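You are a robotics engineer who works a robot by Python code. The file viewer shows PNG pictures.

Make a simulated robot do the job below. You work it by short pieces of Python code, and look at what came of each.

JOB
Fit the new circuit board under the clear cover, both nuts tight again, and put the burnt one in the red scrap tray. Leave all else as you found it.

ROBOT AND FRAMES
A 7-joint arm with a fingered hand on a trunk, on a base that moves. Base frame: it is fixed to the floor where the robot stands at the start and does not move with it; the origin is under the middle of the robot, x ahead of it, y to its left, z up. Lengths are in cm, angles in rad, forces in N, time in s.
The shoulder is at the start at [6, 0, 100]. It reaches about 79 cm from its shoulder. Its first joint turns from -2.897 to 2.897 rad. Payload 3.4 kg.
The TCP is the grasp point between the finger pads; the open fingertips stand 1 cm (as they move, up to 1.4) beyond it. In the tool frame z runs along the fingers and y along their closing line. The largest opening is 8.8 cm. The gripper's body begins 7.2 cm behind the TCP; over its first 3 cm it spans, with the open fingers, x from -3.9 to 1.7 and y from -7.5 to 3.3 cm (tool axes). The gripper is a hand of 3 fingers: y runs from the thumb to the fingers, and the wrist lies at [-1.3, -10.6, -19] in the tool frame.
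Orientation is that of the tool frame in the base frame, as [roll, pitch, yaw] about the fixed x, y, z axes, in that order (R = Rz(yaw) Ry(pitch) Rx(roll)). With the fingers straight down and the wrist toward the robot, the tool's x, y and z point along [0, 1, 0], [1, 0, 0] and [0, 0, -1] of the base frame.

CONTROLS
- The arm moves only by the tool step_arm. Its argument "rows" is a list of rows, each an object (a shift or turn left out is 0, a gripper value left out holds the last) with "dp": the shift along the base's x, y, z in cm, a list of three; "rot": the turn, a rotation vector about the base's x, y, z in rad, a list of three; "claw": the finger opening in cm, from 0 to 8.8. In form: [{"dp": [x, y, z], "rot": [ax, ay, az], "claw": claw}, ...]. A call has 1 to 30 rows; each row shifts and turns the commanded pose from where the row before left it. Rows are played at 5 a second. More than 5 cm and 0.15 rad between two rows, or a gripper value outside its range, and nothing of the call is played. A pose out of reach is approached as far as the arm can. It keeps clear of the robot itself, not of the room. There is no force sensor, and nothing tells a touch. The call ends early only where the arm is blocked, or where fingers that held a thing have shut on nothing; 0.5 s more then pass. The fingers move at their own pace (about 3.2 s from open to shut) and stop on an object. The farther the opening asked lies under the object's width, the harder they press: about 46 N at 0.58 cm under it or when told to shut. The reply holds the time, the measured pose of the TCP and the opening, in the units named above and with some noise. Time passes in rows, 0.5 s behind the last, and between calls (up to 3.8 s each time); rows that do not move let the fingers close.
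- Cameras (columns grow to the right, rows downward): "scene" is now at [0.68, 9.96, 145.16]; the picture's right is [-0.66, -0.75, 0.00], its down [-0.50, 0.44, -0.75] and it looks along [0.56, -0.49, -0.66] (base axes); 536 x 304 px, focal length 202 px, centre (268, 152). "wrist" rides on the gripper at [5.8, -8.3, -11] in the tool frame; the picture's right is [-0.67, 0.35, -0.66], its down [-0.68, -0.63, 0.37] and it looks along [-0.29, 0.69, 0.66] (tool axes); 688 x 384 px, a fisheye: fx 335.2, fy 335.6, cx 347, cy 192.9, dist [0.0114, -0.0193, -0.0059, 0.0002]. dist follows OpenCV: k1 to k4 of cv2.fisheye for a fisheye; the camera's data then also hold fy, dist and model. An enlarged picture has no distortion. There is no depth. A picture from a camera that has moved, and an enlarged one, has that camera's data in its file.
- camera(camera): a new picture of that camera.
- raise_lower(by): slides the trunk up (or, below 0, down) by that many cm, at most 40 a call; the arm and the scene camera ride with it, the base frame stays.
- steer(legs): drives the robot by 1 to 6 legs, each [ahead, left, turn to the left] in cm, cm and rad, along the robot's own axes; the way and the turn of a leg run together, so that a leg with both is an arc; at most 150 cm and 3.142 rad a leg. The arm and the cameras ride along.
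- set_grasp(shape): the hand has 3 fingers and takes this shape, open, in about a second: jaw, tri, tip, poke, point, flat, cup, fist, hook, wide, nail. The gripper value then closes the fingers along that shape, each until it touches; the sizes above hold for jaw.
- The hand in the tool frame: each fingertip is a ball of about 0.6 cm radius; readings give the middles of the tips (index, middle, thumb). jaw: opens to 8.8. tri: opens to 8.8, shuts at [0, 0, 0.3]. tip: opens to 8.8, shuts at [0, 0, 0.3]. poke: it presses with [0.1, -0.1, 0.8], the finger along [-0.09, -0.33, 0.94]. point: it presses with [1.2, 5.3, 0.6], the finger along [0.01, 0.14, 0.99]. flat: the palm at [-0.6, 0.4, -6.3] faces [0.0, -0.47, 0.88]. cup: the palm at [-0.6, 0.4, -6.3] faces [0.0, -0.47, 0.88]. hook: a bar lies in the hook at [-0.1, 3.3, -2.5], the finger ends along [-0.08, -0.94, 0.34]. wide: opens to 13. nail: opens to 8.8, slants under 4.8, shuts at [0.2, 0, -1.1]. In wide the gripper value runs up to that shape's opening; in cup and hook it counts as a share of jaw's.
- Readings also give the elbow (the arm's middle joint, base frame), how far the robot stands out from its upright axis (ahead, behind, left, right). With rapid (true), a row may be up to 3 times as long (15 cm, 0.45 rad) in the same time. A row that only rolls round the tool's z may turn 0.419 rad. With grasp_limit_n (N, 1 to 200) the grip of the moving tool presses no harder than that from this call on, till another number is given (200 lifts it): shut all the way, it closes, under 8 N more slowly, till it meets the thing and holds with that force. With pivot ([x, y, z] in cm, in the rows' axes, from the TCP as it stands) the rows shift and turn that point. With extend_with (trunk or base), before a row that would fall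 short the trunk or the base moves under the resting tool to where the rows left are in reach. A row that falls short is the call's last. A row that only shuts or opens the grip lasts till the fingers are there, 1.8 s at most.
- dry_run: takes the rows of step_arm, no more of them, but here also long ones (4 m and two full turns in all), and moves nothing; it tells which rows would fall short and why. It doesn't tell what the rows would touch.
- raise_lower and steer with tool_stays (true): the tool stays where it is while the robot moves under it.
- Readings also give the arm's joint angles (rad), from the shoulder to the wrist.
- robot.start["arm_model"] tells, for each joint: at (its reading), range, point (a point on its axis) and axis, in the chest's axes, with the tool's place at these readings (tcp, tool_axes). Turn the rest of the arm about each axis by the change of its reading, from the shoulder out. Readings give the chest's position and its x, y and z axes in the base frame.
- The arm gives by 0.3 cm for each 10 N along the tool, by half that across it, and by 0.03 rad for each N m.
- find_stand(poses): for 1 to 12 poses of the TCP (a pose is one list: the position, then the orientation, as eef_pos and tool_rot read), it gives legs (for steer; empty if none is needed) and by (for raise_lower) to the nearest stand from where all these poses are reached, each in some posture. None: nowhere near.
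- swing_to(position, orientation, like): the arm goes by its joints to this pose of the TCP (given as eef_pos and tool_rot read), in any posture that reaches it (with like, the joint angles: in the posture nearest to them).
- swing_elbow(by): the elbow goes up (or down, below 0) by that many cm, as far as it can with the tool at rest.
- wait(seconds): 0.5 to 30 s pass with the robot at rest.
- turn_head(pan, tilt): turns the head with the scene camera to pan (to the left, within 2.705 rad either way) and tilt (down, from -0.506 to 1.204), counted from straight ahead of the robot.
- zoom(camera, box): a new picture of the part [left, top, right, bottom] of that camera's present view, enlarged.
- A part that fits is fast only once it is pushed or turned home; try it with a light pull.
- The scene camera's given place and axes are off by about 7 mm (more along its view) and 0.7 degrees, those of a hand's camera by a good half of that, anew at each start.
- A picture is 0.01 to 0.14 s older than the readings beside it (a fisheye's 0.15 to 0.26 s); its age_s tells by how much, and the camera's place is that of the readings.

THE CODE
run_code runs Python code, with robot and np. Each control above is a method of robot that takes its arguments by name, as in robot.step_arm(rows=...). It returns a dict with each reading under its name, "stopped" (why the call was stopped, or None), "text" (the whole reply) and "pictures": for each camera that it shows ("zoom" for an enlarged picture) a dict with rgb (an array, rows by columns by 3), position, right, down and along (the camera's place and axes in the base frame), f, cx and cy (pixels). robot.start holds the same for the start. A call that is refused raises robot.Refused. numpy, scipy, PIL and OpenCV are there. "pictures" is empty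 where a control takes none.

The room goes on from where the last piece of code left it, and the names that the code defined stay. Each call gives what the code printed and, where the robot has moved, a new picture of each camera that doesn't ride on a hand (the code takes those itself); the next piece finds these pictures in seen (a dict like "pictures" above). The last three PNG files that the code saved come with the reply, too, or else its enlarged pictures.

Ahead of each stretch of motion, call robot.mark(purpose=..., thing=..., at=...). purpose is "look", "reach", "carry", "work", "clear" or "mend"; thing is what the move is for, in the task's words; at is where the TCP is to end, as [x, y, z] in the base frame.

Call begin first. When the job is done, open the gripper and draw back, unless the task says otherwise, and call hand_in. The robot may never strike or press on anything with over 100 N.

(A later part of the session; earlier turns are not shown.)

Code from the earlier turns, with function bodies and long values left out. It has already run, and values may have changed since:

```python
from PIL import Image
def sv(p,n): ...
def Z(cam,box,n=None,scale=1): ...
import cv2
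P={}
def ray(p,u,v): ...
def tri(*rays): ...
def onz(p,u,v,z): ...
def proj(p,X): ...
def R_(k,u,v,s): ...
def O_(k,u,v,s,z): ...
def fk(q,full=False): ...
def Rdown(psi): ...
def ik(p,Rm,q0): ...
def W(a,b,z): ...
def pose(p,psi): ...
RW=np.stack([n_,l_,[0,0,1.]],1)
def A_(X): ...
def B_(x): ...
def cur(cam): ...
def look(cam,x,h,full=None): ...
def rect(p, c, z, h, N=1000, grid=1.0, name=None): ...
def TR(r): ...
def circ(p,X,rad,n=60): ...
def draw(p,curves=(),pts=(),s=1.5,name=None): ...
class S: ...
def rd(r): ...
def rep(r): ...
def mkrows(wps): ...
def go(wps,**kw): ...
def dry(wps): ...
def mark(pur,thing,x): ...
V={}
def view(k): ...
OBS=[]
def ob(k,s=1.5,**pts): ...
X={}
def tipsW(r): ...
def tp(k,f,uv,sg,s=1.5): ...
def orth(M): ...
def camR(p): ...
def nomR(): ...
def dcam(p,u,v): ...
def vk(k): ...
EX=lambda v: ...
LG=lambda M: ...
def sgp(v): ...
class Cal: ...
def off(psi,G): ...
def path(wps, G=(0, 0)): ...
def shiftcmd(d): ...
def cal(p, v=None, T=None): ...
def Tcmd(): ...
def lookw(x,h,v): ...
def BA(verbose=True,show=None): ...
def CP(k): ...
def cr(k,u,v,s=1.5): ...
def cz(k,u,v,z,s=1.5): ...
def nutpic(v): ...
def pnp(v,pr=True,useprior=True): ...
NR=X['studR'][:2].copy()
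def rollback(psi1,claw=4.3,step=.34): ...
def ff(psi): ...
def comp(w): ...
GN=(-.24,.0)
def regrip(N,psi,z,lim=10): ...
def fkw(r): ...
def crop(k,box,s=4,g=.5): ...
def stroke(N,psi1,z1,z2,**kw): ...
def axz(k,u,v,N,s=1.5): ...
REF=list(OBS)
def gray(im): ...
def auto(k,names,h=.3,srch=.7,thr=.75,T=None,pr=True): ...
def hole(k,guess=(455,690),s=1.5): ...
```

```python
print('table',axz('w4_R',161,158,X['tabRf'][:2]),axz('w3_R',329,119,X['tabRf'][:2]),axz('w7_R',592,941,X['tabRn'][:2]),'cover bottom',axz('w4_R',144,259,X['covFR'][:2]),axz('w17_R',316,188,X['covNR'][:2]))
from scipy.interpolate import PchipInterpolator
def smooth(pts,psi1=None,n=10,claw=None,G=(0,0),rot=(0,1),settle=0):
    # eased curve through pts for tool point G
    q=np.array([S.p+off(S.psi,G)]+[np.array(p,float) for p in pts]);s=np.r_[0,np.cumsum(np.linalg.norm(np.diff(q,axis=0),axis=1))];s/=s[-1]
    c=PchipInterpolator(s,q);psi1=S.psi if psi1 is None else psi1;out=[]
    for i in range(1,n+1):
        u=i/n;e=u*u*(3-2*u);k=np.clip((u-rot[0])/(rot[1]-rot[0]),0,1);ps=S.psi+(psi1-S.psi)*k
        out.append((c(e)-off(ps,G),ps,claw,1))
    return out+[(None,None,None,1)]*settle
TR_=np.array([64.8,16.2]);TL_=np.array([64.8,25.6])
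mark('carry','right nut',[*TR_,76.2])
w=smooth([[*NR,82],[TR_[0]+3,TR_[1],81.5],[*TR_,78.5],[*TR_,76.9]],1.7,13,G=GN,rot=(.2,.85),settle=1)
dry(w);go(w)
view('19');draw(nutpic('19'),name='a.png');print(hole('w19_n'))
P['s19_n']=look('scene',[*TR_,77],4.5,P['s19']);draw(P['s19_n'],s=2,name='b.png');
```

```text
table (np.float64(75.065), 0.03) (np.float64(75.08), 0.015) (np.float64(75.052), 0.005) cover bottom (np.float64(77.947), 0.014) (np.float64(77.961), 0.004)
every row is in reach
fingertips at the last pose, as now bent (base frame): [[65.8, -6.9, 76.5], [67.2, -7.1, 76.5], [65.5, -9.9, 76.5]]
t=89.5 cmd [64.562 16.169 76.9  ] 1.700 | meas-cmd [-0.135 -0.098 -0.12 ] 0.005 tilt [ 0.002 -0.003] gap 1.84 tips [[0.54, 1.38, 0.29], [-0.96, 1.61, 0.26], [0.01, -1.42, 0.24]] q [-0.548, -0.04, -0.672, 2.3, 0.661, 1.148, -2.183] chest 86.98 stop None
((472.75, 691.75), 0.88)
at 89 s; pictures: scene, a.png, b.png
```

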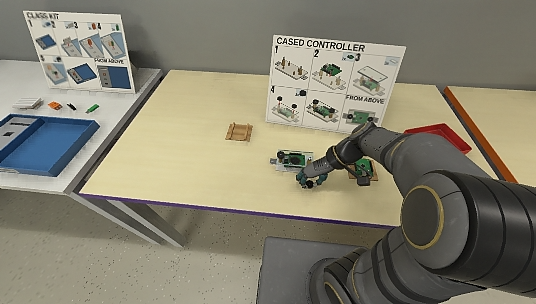

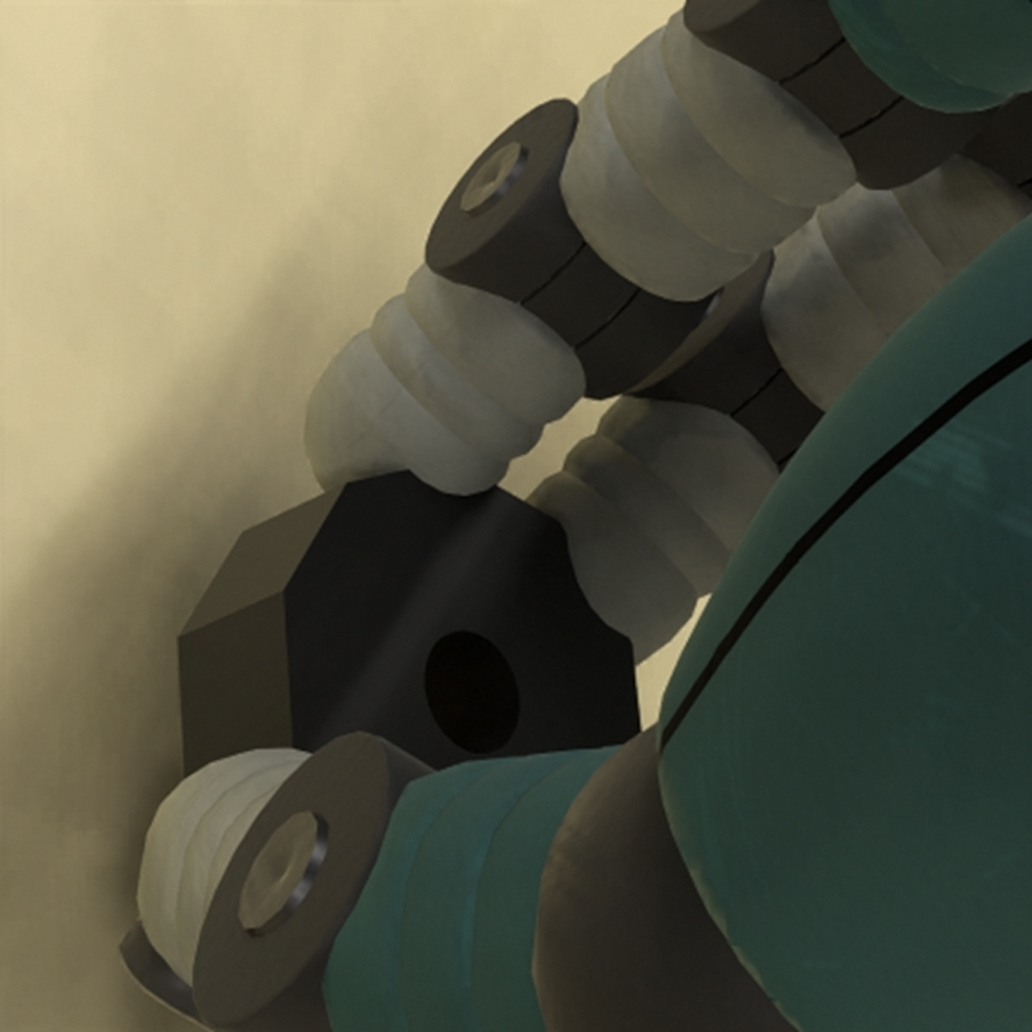

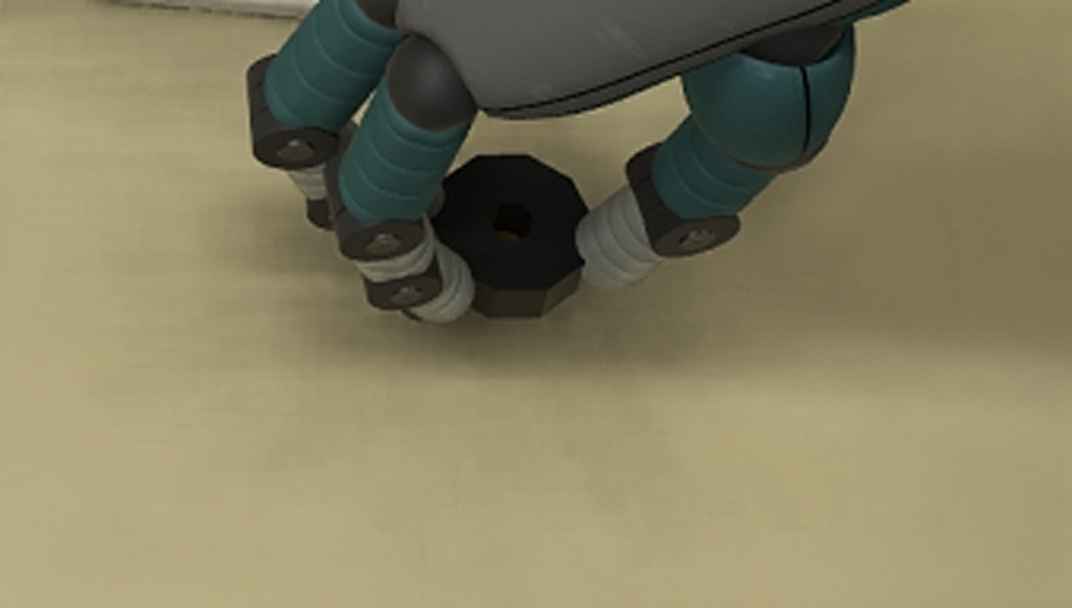

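```python
go([(S.p+[0,0,-.62],None,None,2),(None,None,None,1),(None,None,4.0,1)])
view('20');P['s20_n']=look('scene',[*TR_,76],4.5,P['s20']);nutpic('20');print(hole('w20_n'))
NL=X['studL'][:2].copy()
mark('reach','left nut',[*NL,79.6])
w=smooth([[*TR_,79.5],[67,19,83],[71.5,24,83.5],[*NL,82]],-2.05,18,G=GN,rot=(.15,1),settle=1)
dry(w);go(w,rapid=True)
view('21');sv(P['w21'],'a.png');P['w21_L']=lookw([73,22,78.5],6,'21');draw(P['w21_L'],name='b.png')
P['s21_ctl']=Z('scene',[264,142,326,190]);draw(P['s21_ctl'],s=2,name='c.png');
```

```text
t=91.4 cmd [64.562 16.169 76.28 ] 1.700 | meas-cmd [-0.188 -0.183 -0.04 ] 0.005 tilt [ 0.002 -0.003] gap 3.91 tips [[0.53, 2.51, 0.31], [-0.93, 2.64, 0.27], [-0.02, -2.63, 0.21]] q [-0.546, -0.024, -0.674, 2.306, 0.674, 1.14, -2.206] chest 86.98 stop None
((478.75, 696.25), 0.95)
every row is in reach
fingertips at the last pose, as now bent (base frame): [[75.8, -4.9, 81.6], [74.8, -3.9, 81.6], [79.3, -1.2, 81.7]]
t=96.2 cmd [73.185 25.48  82.   ] -2.050 | meas-cmd [ 0.018 -0.222  0.01 ] 0.002 tilt [-0.004 -0.002] gap 3.94 tips [[0.53, 2.51, 0.31], [-0.93, 2.64, 0.27], [-0.02, -2.63, 0.21]] q [1.794, -0.894, 1.881, 1.391, 0.305, 1.815, 2.131] chest 86.92 stop None
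at 96 s; pictures: scene, a.png, b.png, c.png
```

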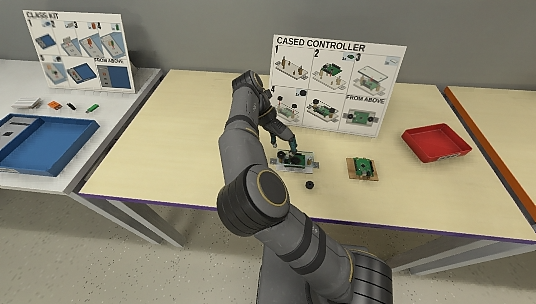

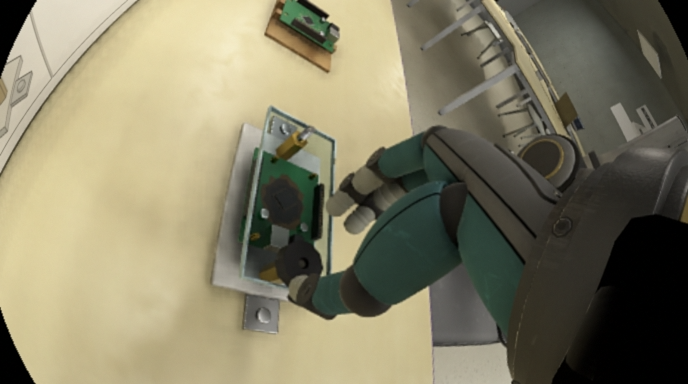

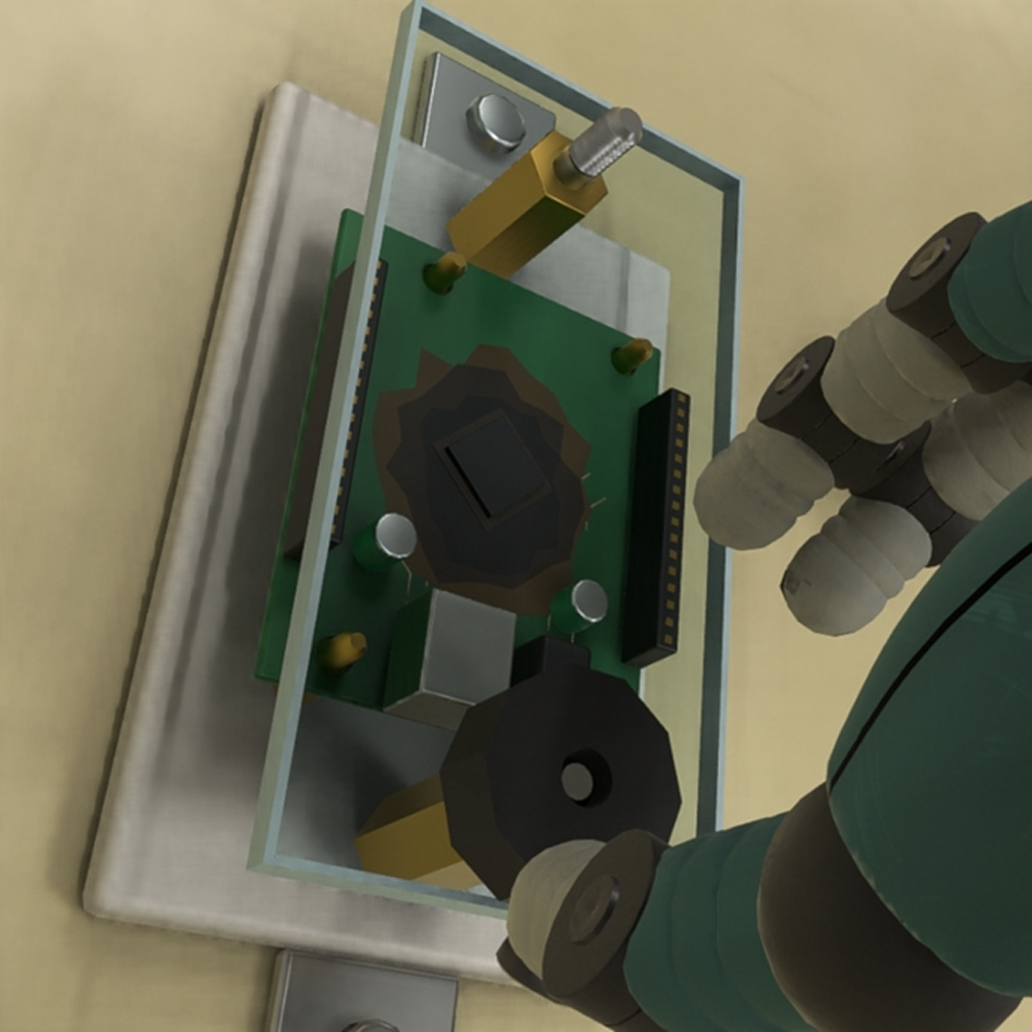

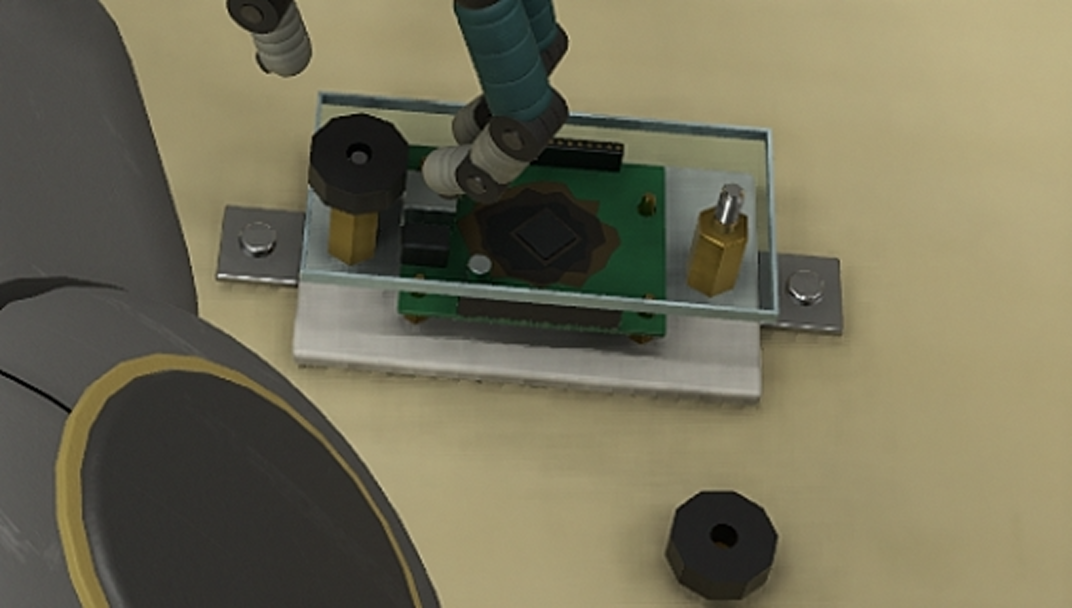

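```python
ob('w21_L',studL=(578,780),nutL=(587,777),pinFL=(359,643),pinFR=(459,261),pinNR=(647,347),covFR=(417,1),covNR=(745,178),covFL=(268,869),tabRf=(437,53),hN0=(668,639),hN15=(681,398),brdFR=(349,209),brdFL=(263,677))
ob('s21_ctl',2,studL=(359,157),nutL=(359,153));ob('w1_M',nutL=(286,174));ob('w2_L',nutL=(658,528))
OBS[:]=[o for o in OBS if o[0]!='s21_ctl']
t,Rm=pnp('21');print((X['studL']-t)@Rm)
print('nut on table',cz('s21_ctl',724,536,76.31,2),'check',cz('s21_ctl',359,157,79.445,2)-X['studL'])
dry([(S.p-[0,0,2.4],-2.2,None,1),(None,2.75,None,25)])
dry([(S.p-[0,0,2.4],-2.2,None,1),(None,2.75,None,12),(None,-2.2,None,12)])
print(S.r['text'])
```

```text
21 T-cmd [ 0.034 -0.185 -0.029] rot [-0.001 -0.     0.016] T-read [-0.008 -0.004 -0.009] res {'studL': 0.039, 'pinFL': 0.015, 'pinFR': 0.013, 'pinNR': 0.027, 'covFR': 0.026, 'covNR': 0.007, 'covFL': 0.049, 'tabRf': 0.022, 'hN0': 0.016, 'hN15': 0.021, 'brdFR': 0.012, 'brdFL': 0.019}
[-0.355 -0.157  2.526]
nut on table [64.952 16.036 76.31 ] check [ 0.044 -0.038  0.   ]
every row is in reach
fingertips at the last pose, as now bent (base frame): [[75.2, -1.5, 79.2], [76.2, -0.4, 79.2], [79.3, -4.7, 79.3]]
every row is in reach
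fingertips at the last pose, as now bent (base frame): [[75.5, -4.7, 79.2], [74.6, -3.5, 79.2], [79.5, -1.5, 79.3]]
clock: 96.2
eef_pos: [77.38, -3.0, 82.01]
tool_rot: [3.138, 0.003, -0.848]
finger_gap: 3.94
shape: jaw
fingertips: [[0.53, 2.51, 0.31], [-0.93, 2.64, 0.27], [-0.02, -2.63, 0.21]]
joint angles: [1.794, -0.894, 1.881, 1.391, 0.305, 1.815, 2.131]
elbow: [53.75, 10.27, 102.2]
joints allow a turn about the tool's z of: [0.698, -2.269]
trunk travel left (down, up): [-34.3, 24.7]
robot x, y, heading: [34.06, -3.04, -0.365]
stands out: [52.6, 26.0, 30.8, 26.7]
chest position: [33.97, -3.24, 86.92]
chest axes: [[0.9337, -0.3581, 0.0002], [0.3581, 0.9337, -0.0012], [0.0002, 0.0012, 1.0]]
head pan, tilt: [0.099, 0.901]
at 96 s; pictures: scene
```

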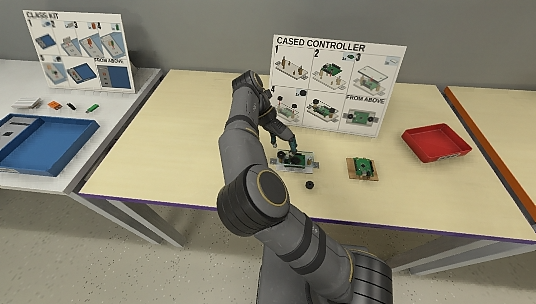

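```python
PL0,PL1=-2.4,2.85
dry([(S.p-[0,0,2.4],PL0,None,1),(None,PL1,None,7),(None,PL0,None,7),(None,PL1,None,7),(None,PL0,None,7)])
w=comp(path([([*NL,79.55],PL0,3.5,4)],GN))+[(None,None,None,1),(None,None,0,1)]
go(w,grasp_limit_n=20)
view('22');draw(nutpic('22'),s=1,name='a.png');print(hole('w22_n'))
P['w22_L']=lookw([73,23,78.5],5.5,'22');draw(P['w22_L'],s=1,name='b.png')
T=auto('w22_L',['pinFL','pinFR','pinNR','covFR','covNR','covFL','brdFR','brdFL','hN15']);print((X['studL']-T[0])@T[1]);h=hole('w22_n');print(h,axz('w22_n',*h[0],NL))
```

```text
every row is in reach
fingertips at the last pose, as now bent (base frame): [[75.2, -4.3, 79.2], [74.6, -2.9, 79.2], [79.8, -1.9, 79.3]]
t=99.2 cmd [73.164 25.554 79.66 ] -2.400 | meas-cmd [ 0.039 -0.35  -0.02 ] 0.006 tilt [ 0.001 -0.   ] gap 1.25 tips [[0.84, 0.68, 0.34], [-0.93, 1.29, 0.44], [0.0, -1.52, 0.25]] q [1.909, -0.984, 1.888, 1.335, 0.492, 1.932, 2.381] chest 86.99 stop None
((474.25, 669.25), 0.39)
22 T-cmd [-0.911 -0.686 -0.676] rot [ 0.002 -0.003  0.029] T-read [-0.981 -0.338 -0.65 ] res {'pinNR': 0.04, 'brdFL': 0.013, 'hN15': 0.093}
{'pinFL': 0.29, 'pinFR': 0.47, 'pinNR': 0.85, 'covFL': 0.56, 'brdFR': 0.6, 'brdFL': 0.86, 'hN15': 0.99}
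[-0.018 -1.021 -0.458]
((474.25, 669.25), 0.39) (np.float64(80.339), 0.371)
at 99 s; pictures: scene, a.png, b.png
```

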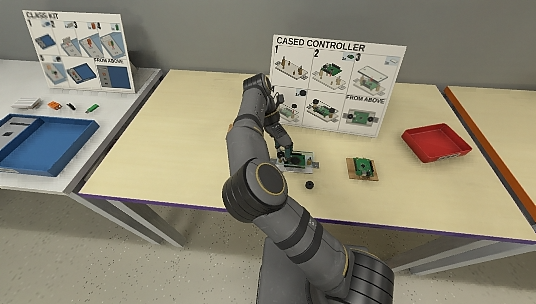

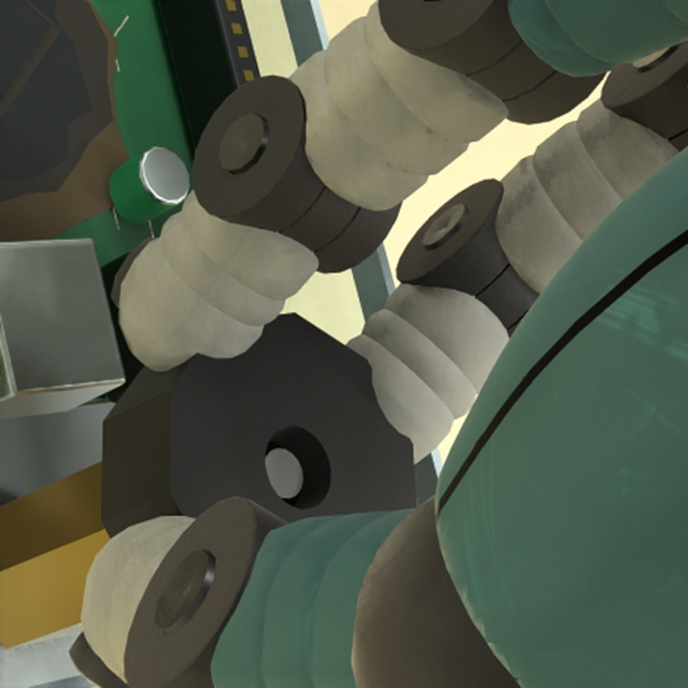

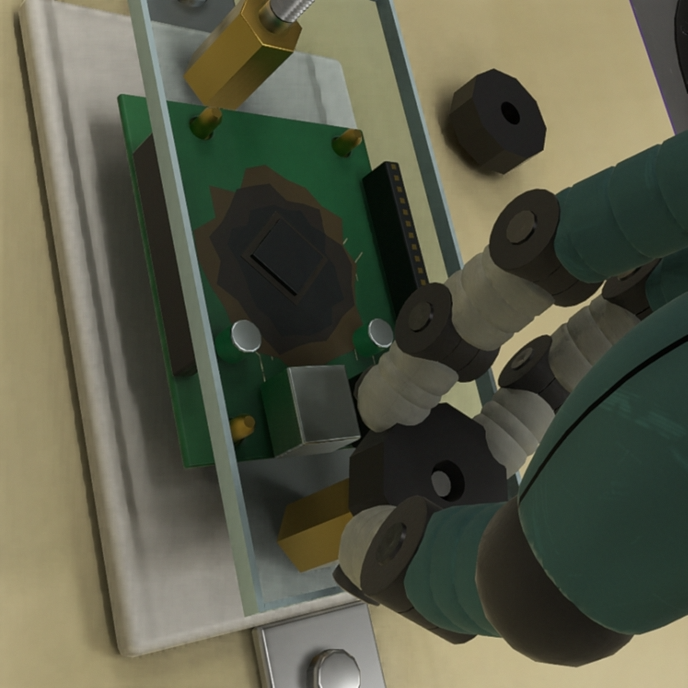

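```python
OBS[:]=[o for o in OBS if o[0] not in('w22_L','w18_R')];REF=list(OBS);del Cal.T['22']
def auto(k,names,h=.3,srch=.6,thr=.7,T=None,pr=True):
    v=vk(k)
    if T is None:
        t,Rm=TR(V[v]['r']);T=(A_(t),RW.T@Rm)
    for it in range(2):
        q=cal(P[k],T=T);OBS[:]=[o for o in OBS if not(o[0]==k and o[1] in names)];sc={};M={}
        sr=srch if it==0 else .15;px=.01
        for n in names:
            x=X[n];uv=proj(q,B_(x))[0];H=q['rgb'].shape[0]
            if not(8<uv[0]<H-8 and 8<uv[1]<H-8): continue
            d=B_(x)-q['position'];d/=np.linalg.norm(d)
            c=[o for o in REF if o[1]==n and o[0][0]=='w' and vk(o[0]) in Cal.T and o[0]!=k]
            if not c: continue
            o=max(c,key=lambda o:ray(CP(o[0]),o[2],o[3])[1]@d)
            img=gray(rect(q,x,x[2],h+sr,int(round(2*(h+sr)/px))))
            xr=A_(onz(CP(o[0]),o[2],o[3],x[2]))
            M[n]=cv2.matchTemplate(img,gray(rect(CP(o[0]),xr,x[2],h,int(round(2*h/px)))),cv2.TM_CCOEFF_NORMED)
        tot=sum(cv2.dilate(m,np.ones((13,13),'uint8')).clip(0,1)**3 for m in M.values())
        c0=cv2.minMaxLoc(cv2.GaussianBlur(tot,(0,0),3))[3]
        for n,m in M.items():
            mask=np.zeros(m.shape,'uint8');cv2.circle(mask,c0,14,1,-1)
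            _,mx,_,loc=cv2.minMaxLoc(m,mask);sc[n]=round(mx,2)
            if mx>thr:
                u=proj(q,B_(X[n]+np.array([sr-loc[1]*px,sr-loc[0]*px,0])))[0];OBS.append((k,n,u[0],u[1]))
        T=pnp(v,pr=(it==1 and pr))
    if pr: print(sc)
    return T
T=auto('w22_L',['pinFR','pinNR','covFR','covNR','covFL','brdFR','brdFL','hN15']);print((X['studL']-T[0])@T[1],axz('w22_n',298,467,NL,1))
mark('work','left nut',[*NL,79.6])
S.p=S.p+np.array([.03,-.13,.03])
go(comp(path([([*NL,79.55],-2.25,None,1),([*NL,79.55],-1.95,None,2)],GN)),grasp_limit_n=15)
view('23');draw(nutpic('23'),s=1,name='a.png');
```

```text
22 T-cmd [-0.009 -0.187 -0.014] rot [-0.     0.001 -0.001] T-read [-0.079  0.161  0.011] res {'pinFR': 0.014, 'pinNR': 0.034, 'brdFR': 0.005, 'hN15': 0.026}
{'pinFR': 0.89, 'pinNR': 0.9, 'covFL': 0.66, 'brdFR': 0.93, 'brdFL': 0.19, 'hN15': 0.99}
[-0.289 -0.017  0.201] (np.float64(79.648), 0.047)
t=100.4 cmd [73.219 25.617 79.637] -1.950 | meas-cmd [ 0.293 -0.518 -0.137] -0.003 tilt [-0.002 -0.008] gap 1.3 tips [[0.27, 1.05, 0.34], [-0.97, 1.23, 0.29], [0.51, -1.41, 0.18]] q [1.752, -0.909, 1.895, 1.466, 0.293, 1.703, 2.079] chest 86.92 stop None
at 100 s; pictures: scene, a.png
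```

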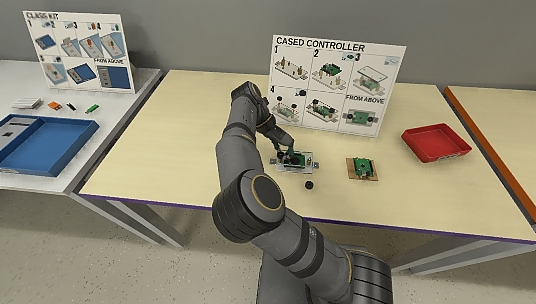

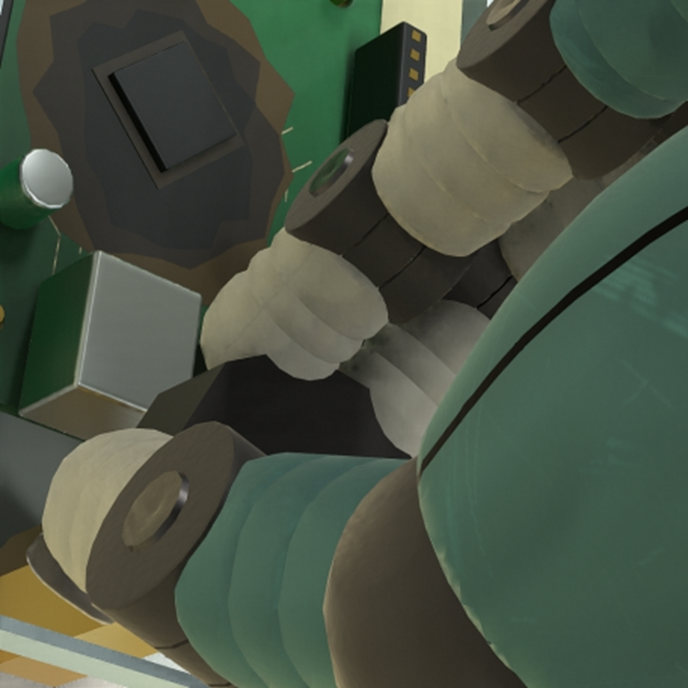

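```python
P['s23_ctl']=Z('scene',[258,140,306,168]);draw(P['s23_ctl'],s=2,name='c.png')
P['w23_L']=lookw([73,23,78.5],5.5,'23');draw(P['w23_L'],s=1.5,name='b.png')
T=auto('w23_L',['pinFR','pinNR','pinFL','covFR','covNR','covFL','brdFR','brdFL','hN15']);print((X['studL']-T[0])@T[1])
print(fkw(S.r)[0]-S.p)
```

```text
23 T-cmd [ 0.153 -0.56  -0.047] rot [-0.003  0.003 -0.014] T-read [-0.043 -0.109  0.072] res {'pinFR': 0.012, 'pinNR': 0.023, 'pinFL': 0.045, 'covNR': 0.006, 'covFL': 0.031, 'brdFR': 0.016, 'brdFL': 0.066, 'hN15': 0.022}
{'pinFR': 0.9, 'pinNR': 0.94, 'pinFL': 0.98, 'covNR': 1.0, 'covFL': 0.81, 'brdFR': 0.96, 'brdFL': 0.94, 'hN15': 1.0}
[-0.574 -0.341  0.145]
[ 0.321 -0.583 -0.062]
at 100 s; pictures: c.png, b.png
```

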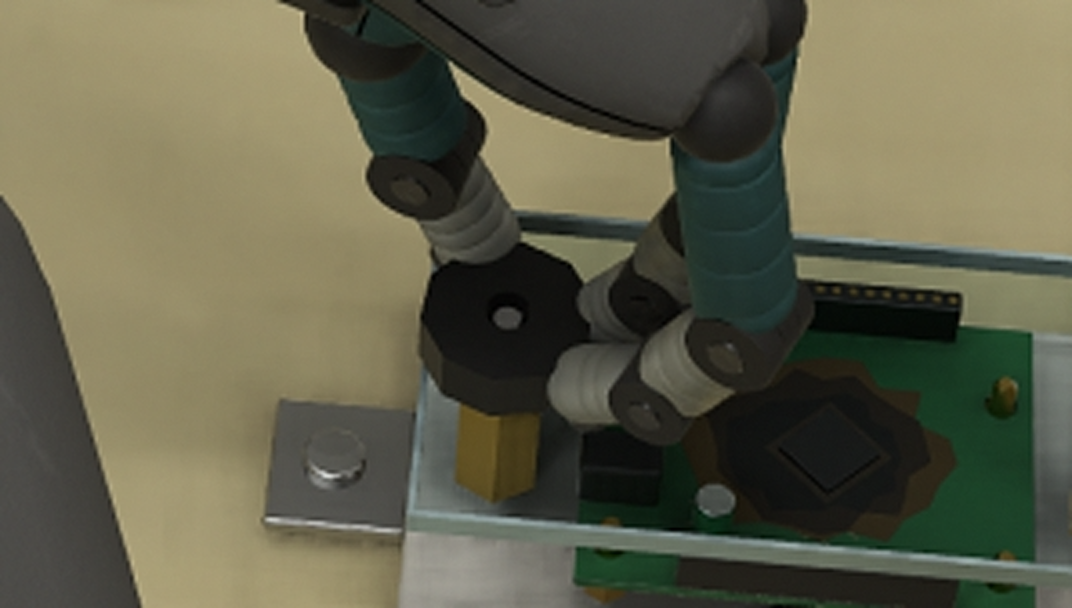

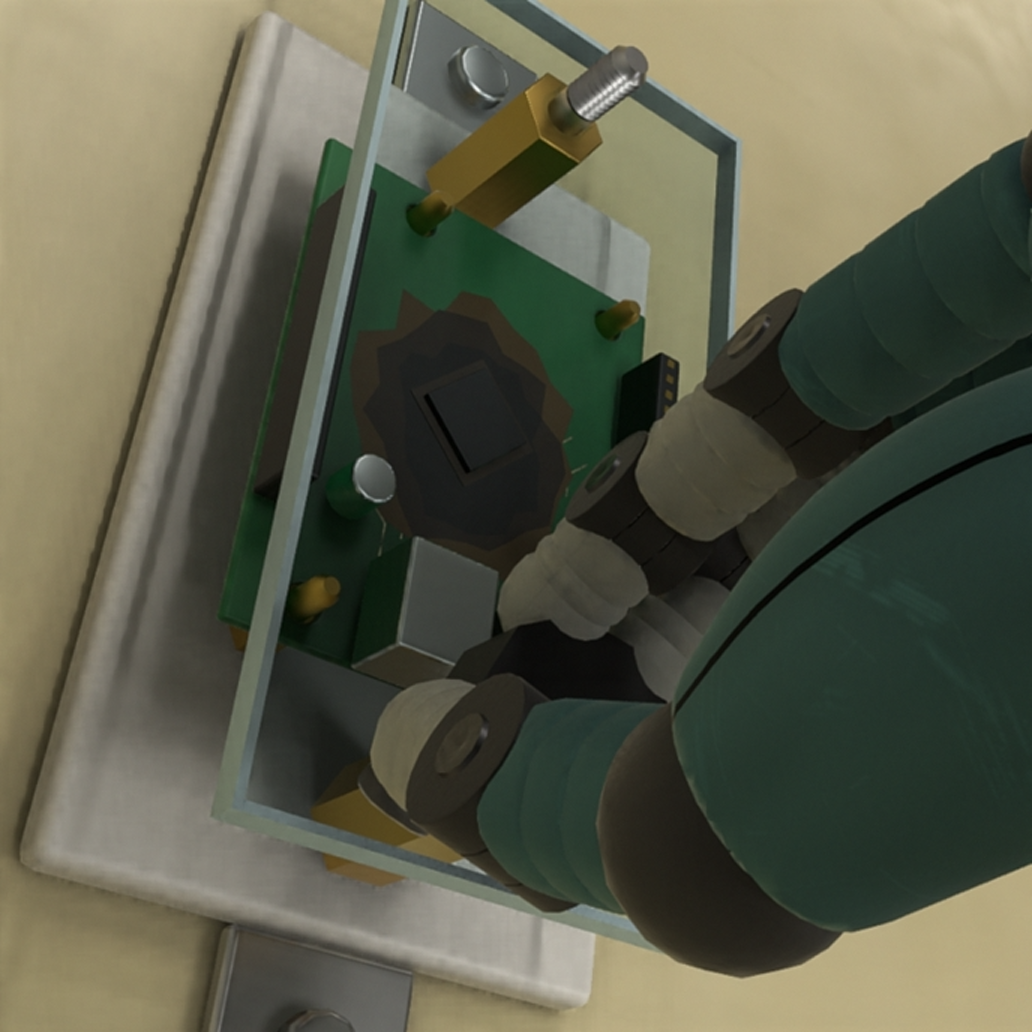

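```python
def vang(k,uvs,N,z,s=1.5):
    out=[]
    for uv in uvs:
        d=cz(k,*uv,z,s)[:2]-N;out.append((round(float(np.hypot(*d)),2),round(float((np.degrees(np.arctan2(d[1],d[0]))+18)%36-18),1)))
    return out
print(vang('w1_M',[(323,72),(400,100),(439,160),(421,224),(351,270),(254,283),(167,258),(119,195),(140,126),(221,80)],NL,79.65))
Image.fromarray(np.hstack([(255*(rect(CP(k),NL,79.65,2,500)/255)**.5).astype('uint8') for k in ('s21_ctl','s23_ctl')])).save('a.png')
```

```text
[(1.31, -1.2), (1.31, 1.1), (1.29, -1.4), (1.32, -1.9), (1.32, -0.5), (1.3, 0.9), (1.3, 3.2), (1.29, 1.1), (1.31, 0.6), (1.3, 0.1)]
at 100 s; pictures: a.png
```

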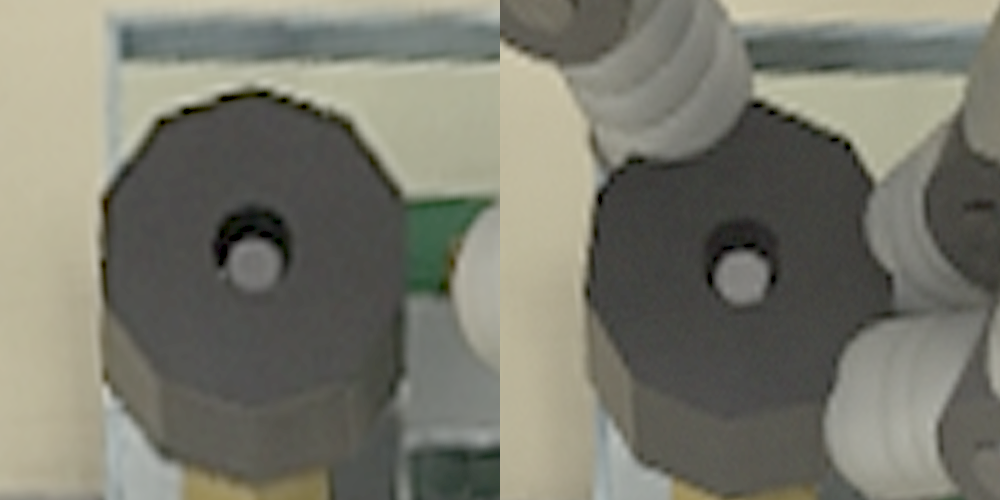

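```python
print(vang('w22_n',[(290,313),(170,430)],NL,79.65,1), vang('w21_L',[(563,666),(625,680),(667,735),(682,802)],NL,79.65))
mark('mend','left nut',[*NL,79.5])
p=np.array([*NL,79.48])-off(-2.25,(-.12,0))-np.array([-.03,-.08,-.04])
go([(None,None,3.5,1),(p,-2.25,None,3),(None,None,None,2)])
view('24');draw(nutpic('24'),s=1,name='a.png')
P['w24_L']=lookw([73,23,78.5],5.5,'24')
T=auto('w24_L',['pinFR','pinNR','pinFL','covFR','covNR','covFL','brdFR','brdFL','hN15']);print((X['studL']-T[0])@T[1])
Image.fromarray((255*(rect(CP('w24_n'),NL,79.65,2,500)/255)**.5).astype('uint8')).save('b.png')
```

```text
[(1.25, 2.6), (1.22, 17.6)] [(1.27, 2.6), (1.31, 0.6), (1.27, 0.1), (1.29, 0.8)]
t=102.7 cmd [73.095 25.595 79.52 ] -2.250 | meas-cmd [-0.056  0.221 -0.24 ] 0.002 tilt [-0.002 -0.001] gap 3.59 tips [[0.57, 2.37, 0.35], [-0.91, 2.37, 0.39], [0.13, -2.53, 0.21]] q [1.852, -0.97, 1.894, 1.372, 0.435, 1.868, 2.283] chest 86.87 stop None
24 T-cmd [ 0.009  0.167 -0.076] rot [-0.007  0.007 -0.007] T-read [ 0.067 -0.055  0.105] res {'pinFR': 0.012, 'pinNR': 0.019, 'pinFL': 0.097, 'covFL': 0.017, 'brdFR': 0.033, 'brdFL': 0.16, 'hN15': 0.03}
{'pinFR': 0.91, 'pinNR': 0.93, 'pinFL': 0.95, 'covFL': 0.73, 'brdFR': 0.93, 'brdFL': 0.91, 'hN15': 0.99}
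[0.006 0.216 0.001]
at 103 s; pictures: scene, a.png, b.png
```

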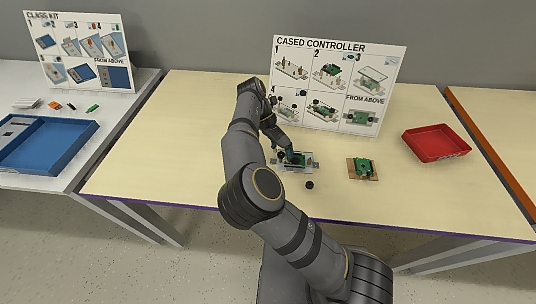

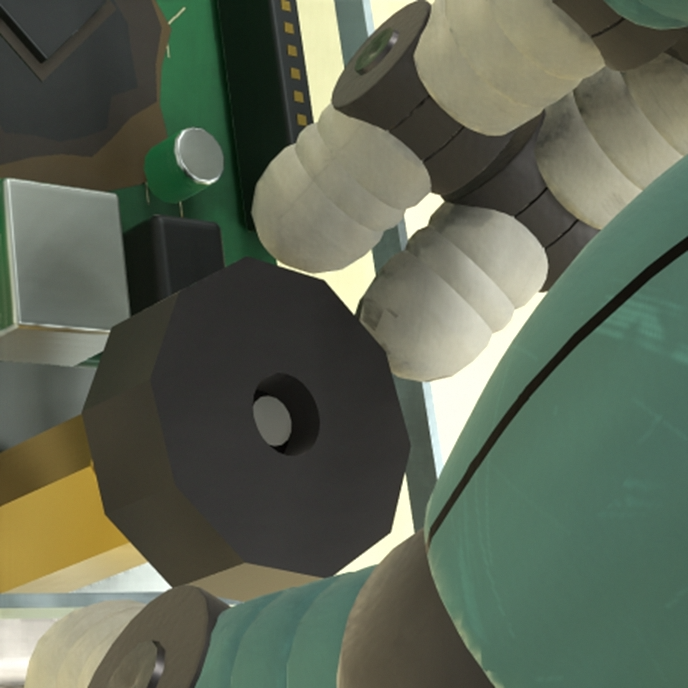

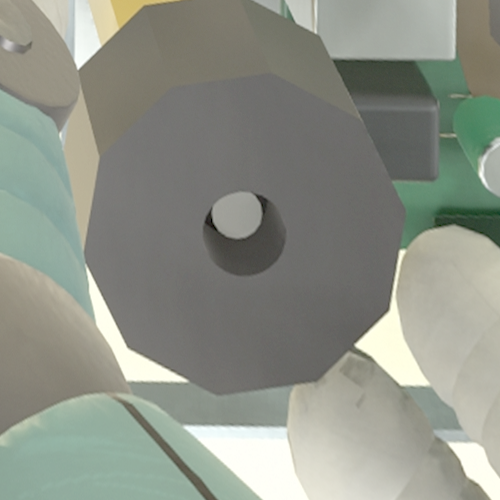

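```python
OBS[:]=[o for o in OBS if o[0] not in('w22_L','w23_L','w24_L')]
def hole_tool(k,uv,z=-.15,s=1.5):
    d=Cal.Rc@dcam(P[k],(uv[0]+.5)/s-.5,(uv[1]+.5)/s-.5);return Cal.c+d*(z-Cal.c[2])/d[2]
print(hole_tool('w19_n',(472.75,691.75)),hole_tool('w24_n',(286,414),-.2,1),hole_tool('w6_n',(445,678)))
mark('work','left nut',[*NL,79.6])
go([(S.p+[.06,-.12,.04],-2.35,None,1),(None,None,0,1)],grasp_limit_n=16)
view('25');draw(nutpic('25'),s=1,name='a.png');
```

```text
[-0.364  0.002 -0.15 ] [ 0.075  0.103 -0.2  ] [-0.183 -0.057 -0.15 ]
t=104.4 cmd [73.155 25.475 79.56 ] -2.350 | meas-cmd [-0.064  0.125 -0.1  ] 0.009 tilt [-0.003 -0.003] gap 1.92 tips [[0.46, 1.5, 0.25], [-0.86, 1.44, 0.31], [-0.1, -1.6, 0.21]] q [1.888, -0.986, 1.89, 1.344, 0.478, 1.913, 2.347] chest 86.87 stop None
at 104 s; pictures: scene, a.png
```

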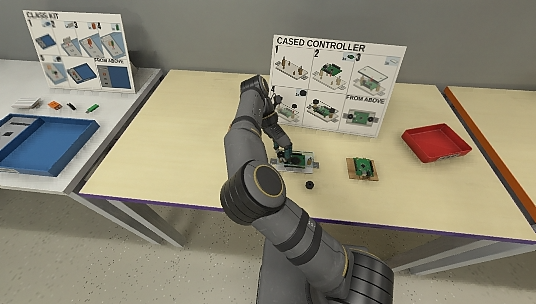

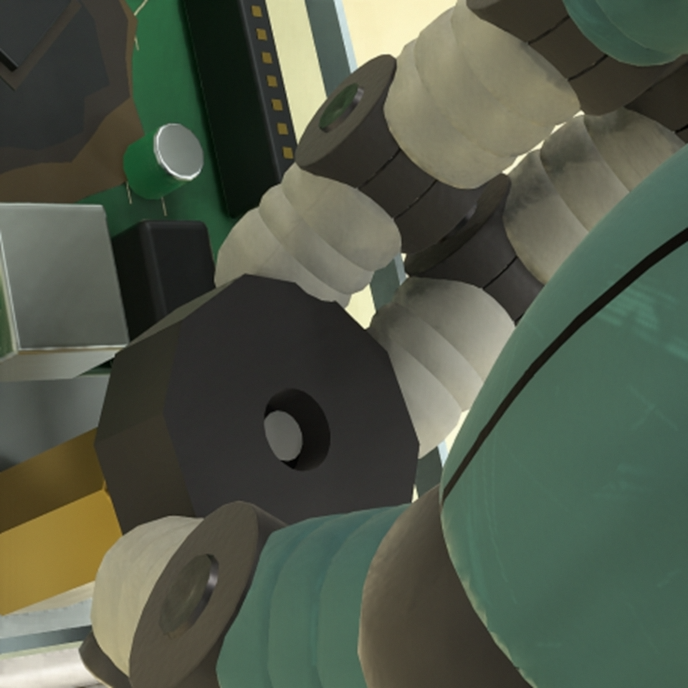

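```python
S.p=S.p+np.array([-.03,.15,0]);GN=(-.2,0.)
ff0=ff
def ff(psi): return ff0(psi)*np.array([.5,.5,1])
def turn(N,psi1,z1,step=.2,**kw):
    n=int(np.ceil(abs(psi1-S.psi)/step))
    return go(comp(path([([*N,z1],psi1,None,n)],GN)),rapid=step>.15,**kw)
def comp(w):
    # start from the present commanded pose, blend the feed-forward in
    f0=ff(S.psi);n=len(w)
    return [(p-ff(ps)+f0*(1-(i+1)/n),ps,c,k) for i,(p,ps,c,k) in enumerate(w)]
turn(NL,0.2,79.55)
view('26');draw(nutpic('26'),s=1,name='a.png');h=hole('w26_n');print(h,hole_tool('w26_n',h[0]))
```

```text
t=107.7 cmd [72.943 25.725 79.553] 0.200 | meas-cmd [-0.005 -0.087 -0.083] 0.001 tilt [ 0.    -0.003] gap 1.81 tips [[0.46, 1.5, 0.25], [-0.95, 1.35, 0.28], [0.0, -1.64, 0.23]] q [0.297, -0.188, 0.74, 2.307, -0.12, 0.351, 0.379] chest 86.88 stop None
((471.25, 615.25), 0.4) [-0.151  0.365 -0.15 ]
at 108 s; pictures: scene, a.png
```

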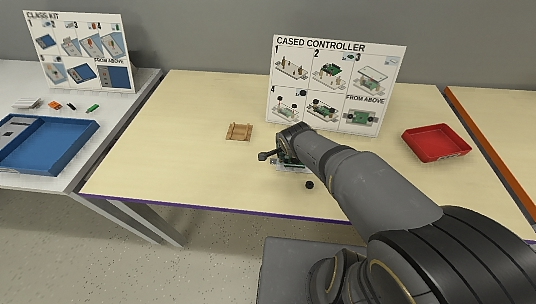

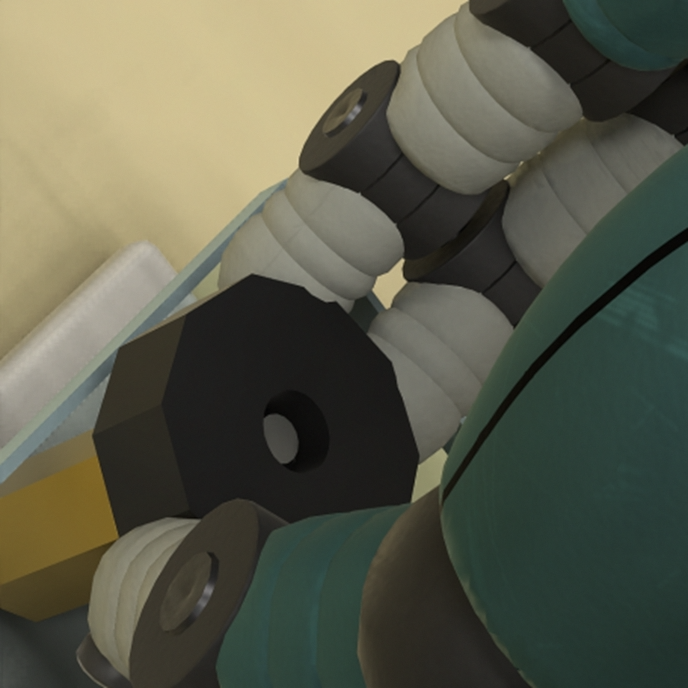

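```python
def reach_psi(cands):
    for c in cands:
        s=np.sign(c-S.psi)
        t=robot.dry_run(rows=mkrows([(None,c+s*.12,None,20)])[0])['text']
        if t.startswith('every row is in reach'): return c
        print(c,t[:120])
    raise RuntimeError('no reach')
TURN=27/57.3+2.55
p1=reach_psi([2.85,2.75,2.65,2.5]);TURN+=p1-S.psi
turn(NL,p1,79.62,grasp_limit_n=10)
p0=reach_psi([-2.4,-2.3,-2.2,-2.1,-2.0,-1.9])
regrip(NL,p0,79.58)
view('27');draw(nutpic('27'),s=1,name='a.png');h=hole('w27_n');print(h,hole_tool('w27_n',h[0]),TURN/2/np.pi)
```

```text
t=110.9 cmd [72.954 25.489 79.82 ] 2.850 | meas-cmd [ 0.11   0.069 -0.21 ] 0.004 tilt [0.    0.006] gap 1.65 tips [[0.46, 1.5, 0.25], [-0.89, 1.32, 0.37], [-0.17, -1.72, 0.28]] q [-0.178, 0.569, 0.176, 1.393, 0.283, 1.716, -2.536] chest 86.81 stop None
t=117.7 cmd [73.122 25.513 79.69 ] -2.400 | meas-cmd [-0.033 -0.128 -0.11 ] 0.006 tilt [-0.001  0.   ] gap 2.09 tips [[0.51, 1.45, 0.31], [-0.89, 1.34, 0.28], [-0.04, -1.73, 0.21]] q [1.923, -0.946, 1.943, 1.335, 0.457, 1.92, 2.414] chest 86.84 stop None
((439.75, 691.75), 0.58) [-0.192 -0.145 -0.15 ] 0.9026001798803195
at 118 s; pictures: scene, a.png
```

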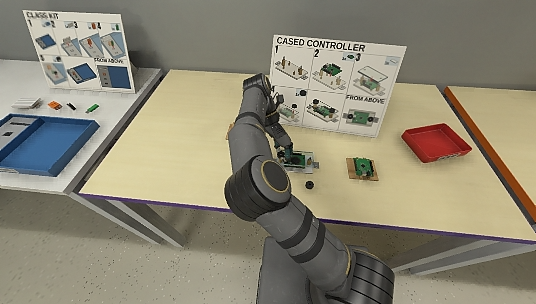

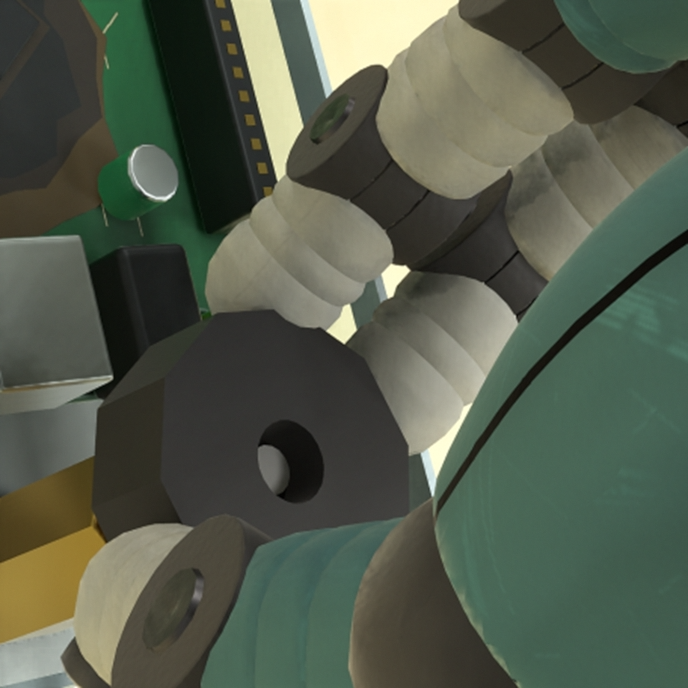

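```python
def gripok(r):
    f=np.array(r['fingertips']);return (not r['stopped']) and r['finger_gap']>1.4 and abs(f[2,0])<.3 and .3<f[0,0]<.75
ims=[]
for i in range(3):
    p1=reach_psi([2.85,2.75,2.65,2.5]);TURN+=p1-S.psi;z=79.5+.1*TURN/2/np.pi
    r=turn(NL,p1,z+.03,step=.22);ims.append(nutpic('x')['rgb'][170:,60:560])
    if not gripok(r): break
    r=regrip(NL,reach_psi([-2.4,-2.3,-2.2,-2.1,-2.0,-1.9]),z-.03);ims.append(nutpic('x')['rgb'][170:,60:560])
    if not gripok(r): break
print(TURN/2/np.pi)
Image.fromarray(np.hstack(ims).astype('uint8')).resize((250*len(ims),259)).save('a.png')
```

```text
t=123.0 cmd [72.954 25.489 79.904] 2.850 | meas-cmd [-0.163 -0.166 -0.194] 0.003 tilt [-0.002  0.004] gap 1.91 tips [[0.54, 1.31, 0.29], [-0.99, 1.43, 0.31], [0.03, -1.57, 0.26]] q [-0.209, 0.564, 0.129, 1.391, 0.3, 1.724, -2.55] chest 86.87 stop None
t=129.9 cmd [73.122 25.513 79.754] -2.400 | meas-cmd [ 0.01  -0.154 -0.134] 0.008 tilt [ 0.002 -0.006] gap 1.58 tips [[0.49, 1.21, 0.38], [-0.89, 1.35, 0.27], [0.04, -1.63, 0.34]] q [1.908, -0.979, 1.894, 1.333, 0.485, 1.932, 2.388] chest 86.88 stop None
t=135.2 cmd [72.954 25.489 79.987] 2.850 | meas-cmd [-0.052 -0.176 -0.117] 0.000 tilt [-0.002  0.004] gap 1.57 tips [[0.62, 1.17, 0.44], [-0.89, 1.35, 0.27], [-0.12, -1.7, 0.28]] q [-0.201, 0.564, 0.141, 1.393, 0.297, 1.723, -2.539] chest 86.96 stop None
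t=142.3 cmd [73.122 25.513 79.837] -2.400 | meas-cmd [ 0.045 -0.162 -0.097] 0.003 tilt [ 0.    -0.003] gap 1.99 tips [[0.46, 1.41, 0.28], [-0.89, 1.35, 0.27], [0.01, -1.77, 0.2]] q [1.929, -0.934, 1.962, 1.33, 0.442, 1.92, 2.433] chest 86.96 stop None
t=147.6 cmd [72.954 25.489 80.071] 2.850 | meas-cmd [ 0.026 -0.071 -0.131] 0.004 tilt [-0.    -0.003] gap 1.9 tips [[0.45, 1.44, 0.34], [-0.89, 1.35, 0.27], [0.01, -1.64, 0.23]] q [-0.222, 0.564, 0.115, 1.384, 0.304, 1.731, -2.546] chest 86.91 stop None
t=154.8 cmd [73.122 25.513 79.921] -2.400 | meas-cmd [ 0.143 -0.167  0.139] 0.004 tilt [ 0.005 -0.003] gap 1.73 tips [[0.59, 1.33, 0.37], [-0.98, 1.55, 0.26], [0.03, -1.54, 0.23]] q [1.92, -0.955, 1.925, 1.326, 0.463, 1.93, 2.41] chest 86.92 stop None
3.409290533577671
at 155 s; pictures: scene, a.png
```

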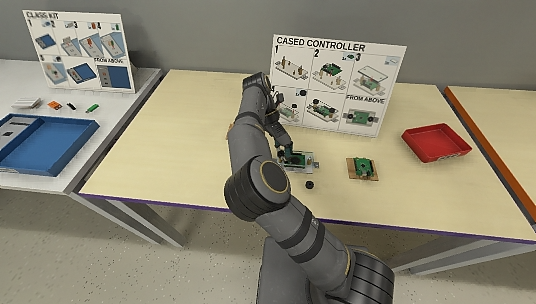

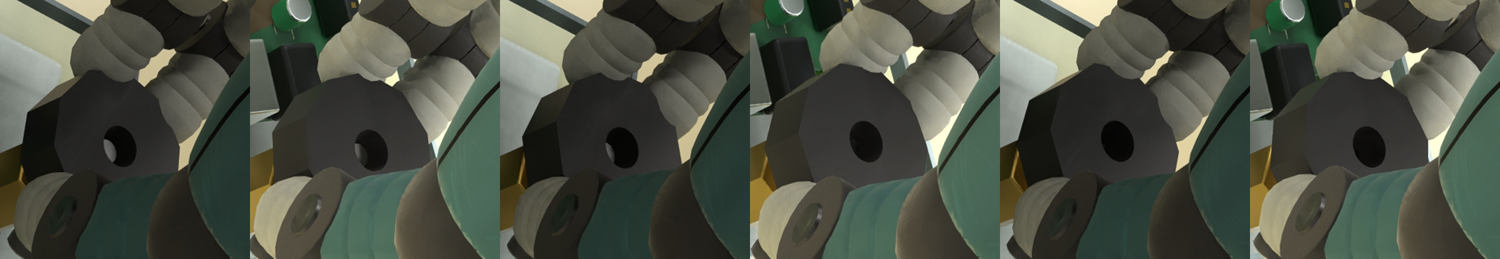

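```python
p1=reach_psi([2.95,2.85,2.75,2.65]);TURN+=p1-S.psi
stroke(NL,p1,79.95,80.25)
view('28');nutpic('28');P['w28_L']=lookw([73.1,24,78.5],5.5,'28');draw(P['w28_L'],s=1.5,name='b.png')
h=hole('w28_n');print(h,hole_tool('w28_n',h[0]),TURN/2/np.pi,fkw(S.r)[0]-S.p)
```

```text
t=160.8 cmd [72.974 25.484 80.45 ] 2.950 | meas-cmd [ 0.14  -0.218 -0.05 ] -0.003 tilt [0.001 0.001] gap 1.62 tips [[0.58, 1.19, 0.45], [-1.01, 1.57, 0.28], [0.03, -1.54, 0.23]] q [-0.211, 0.578, 0.157, 1.349, 0.251, 1.773, -2.595] chest 86.93 stop None
((454.75, 693.25), 0.93) [-0.274 -0.086 -0.15 ] 4.260769479119311 [ 0.054 -0.275  0.065]
at 161 s; pictures: scene, b.png
```

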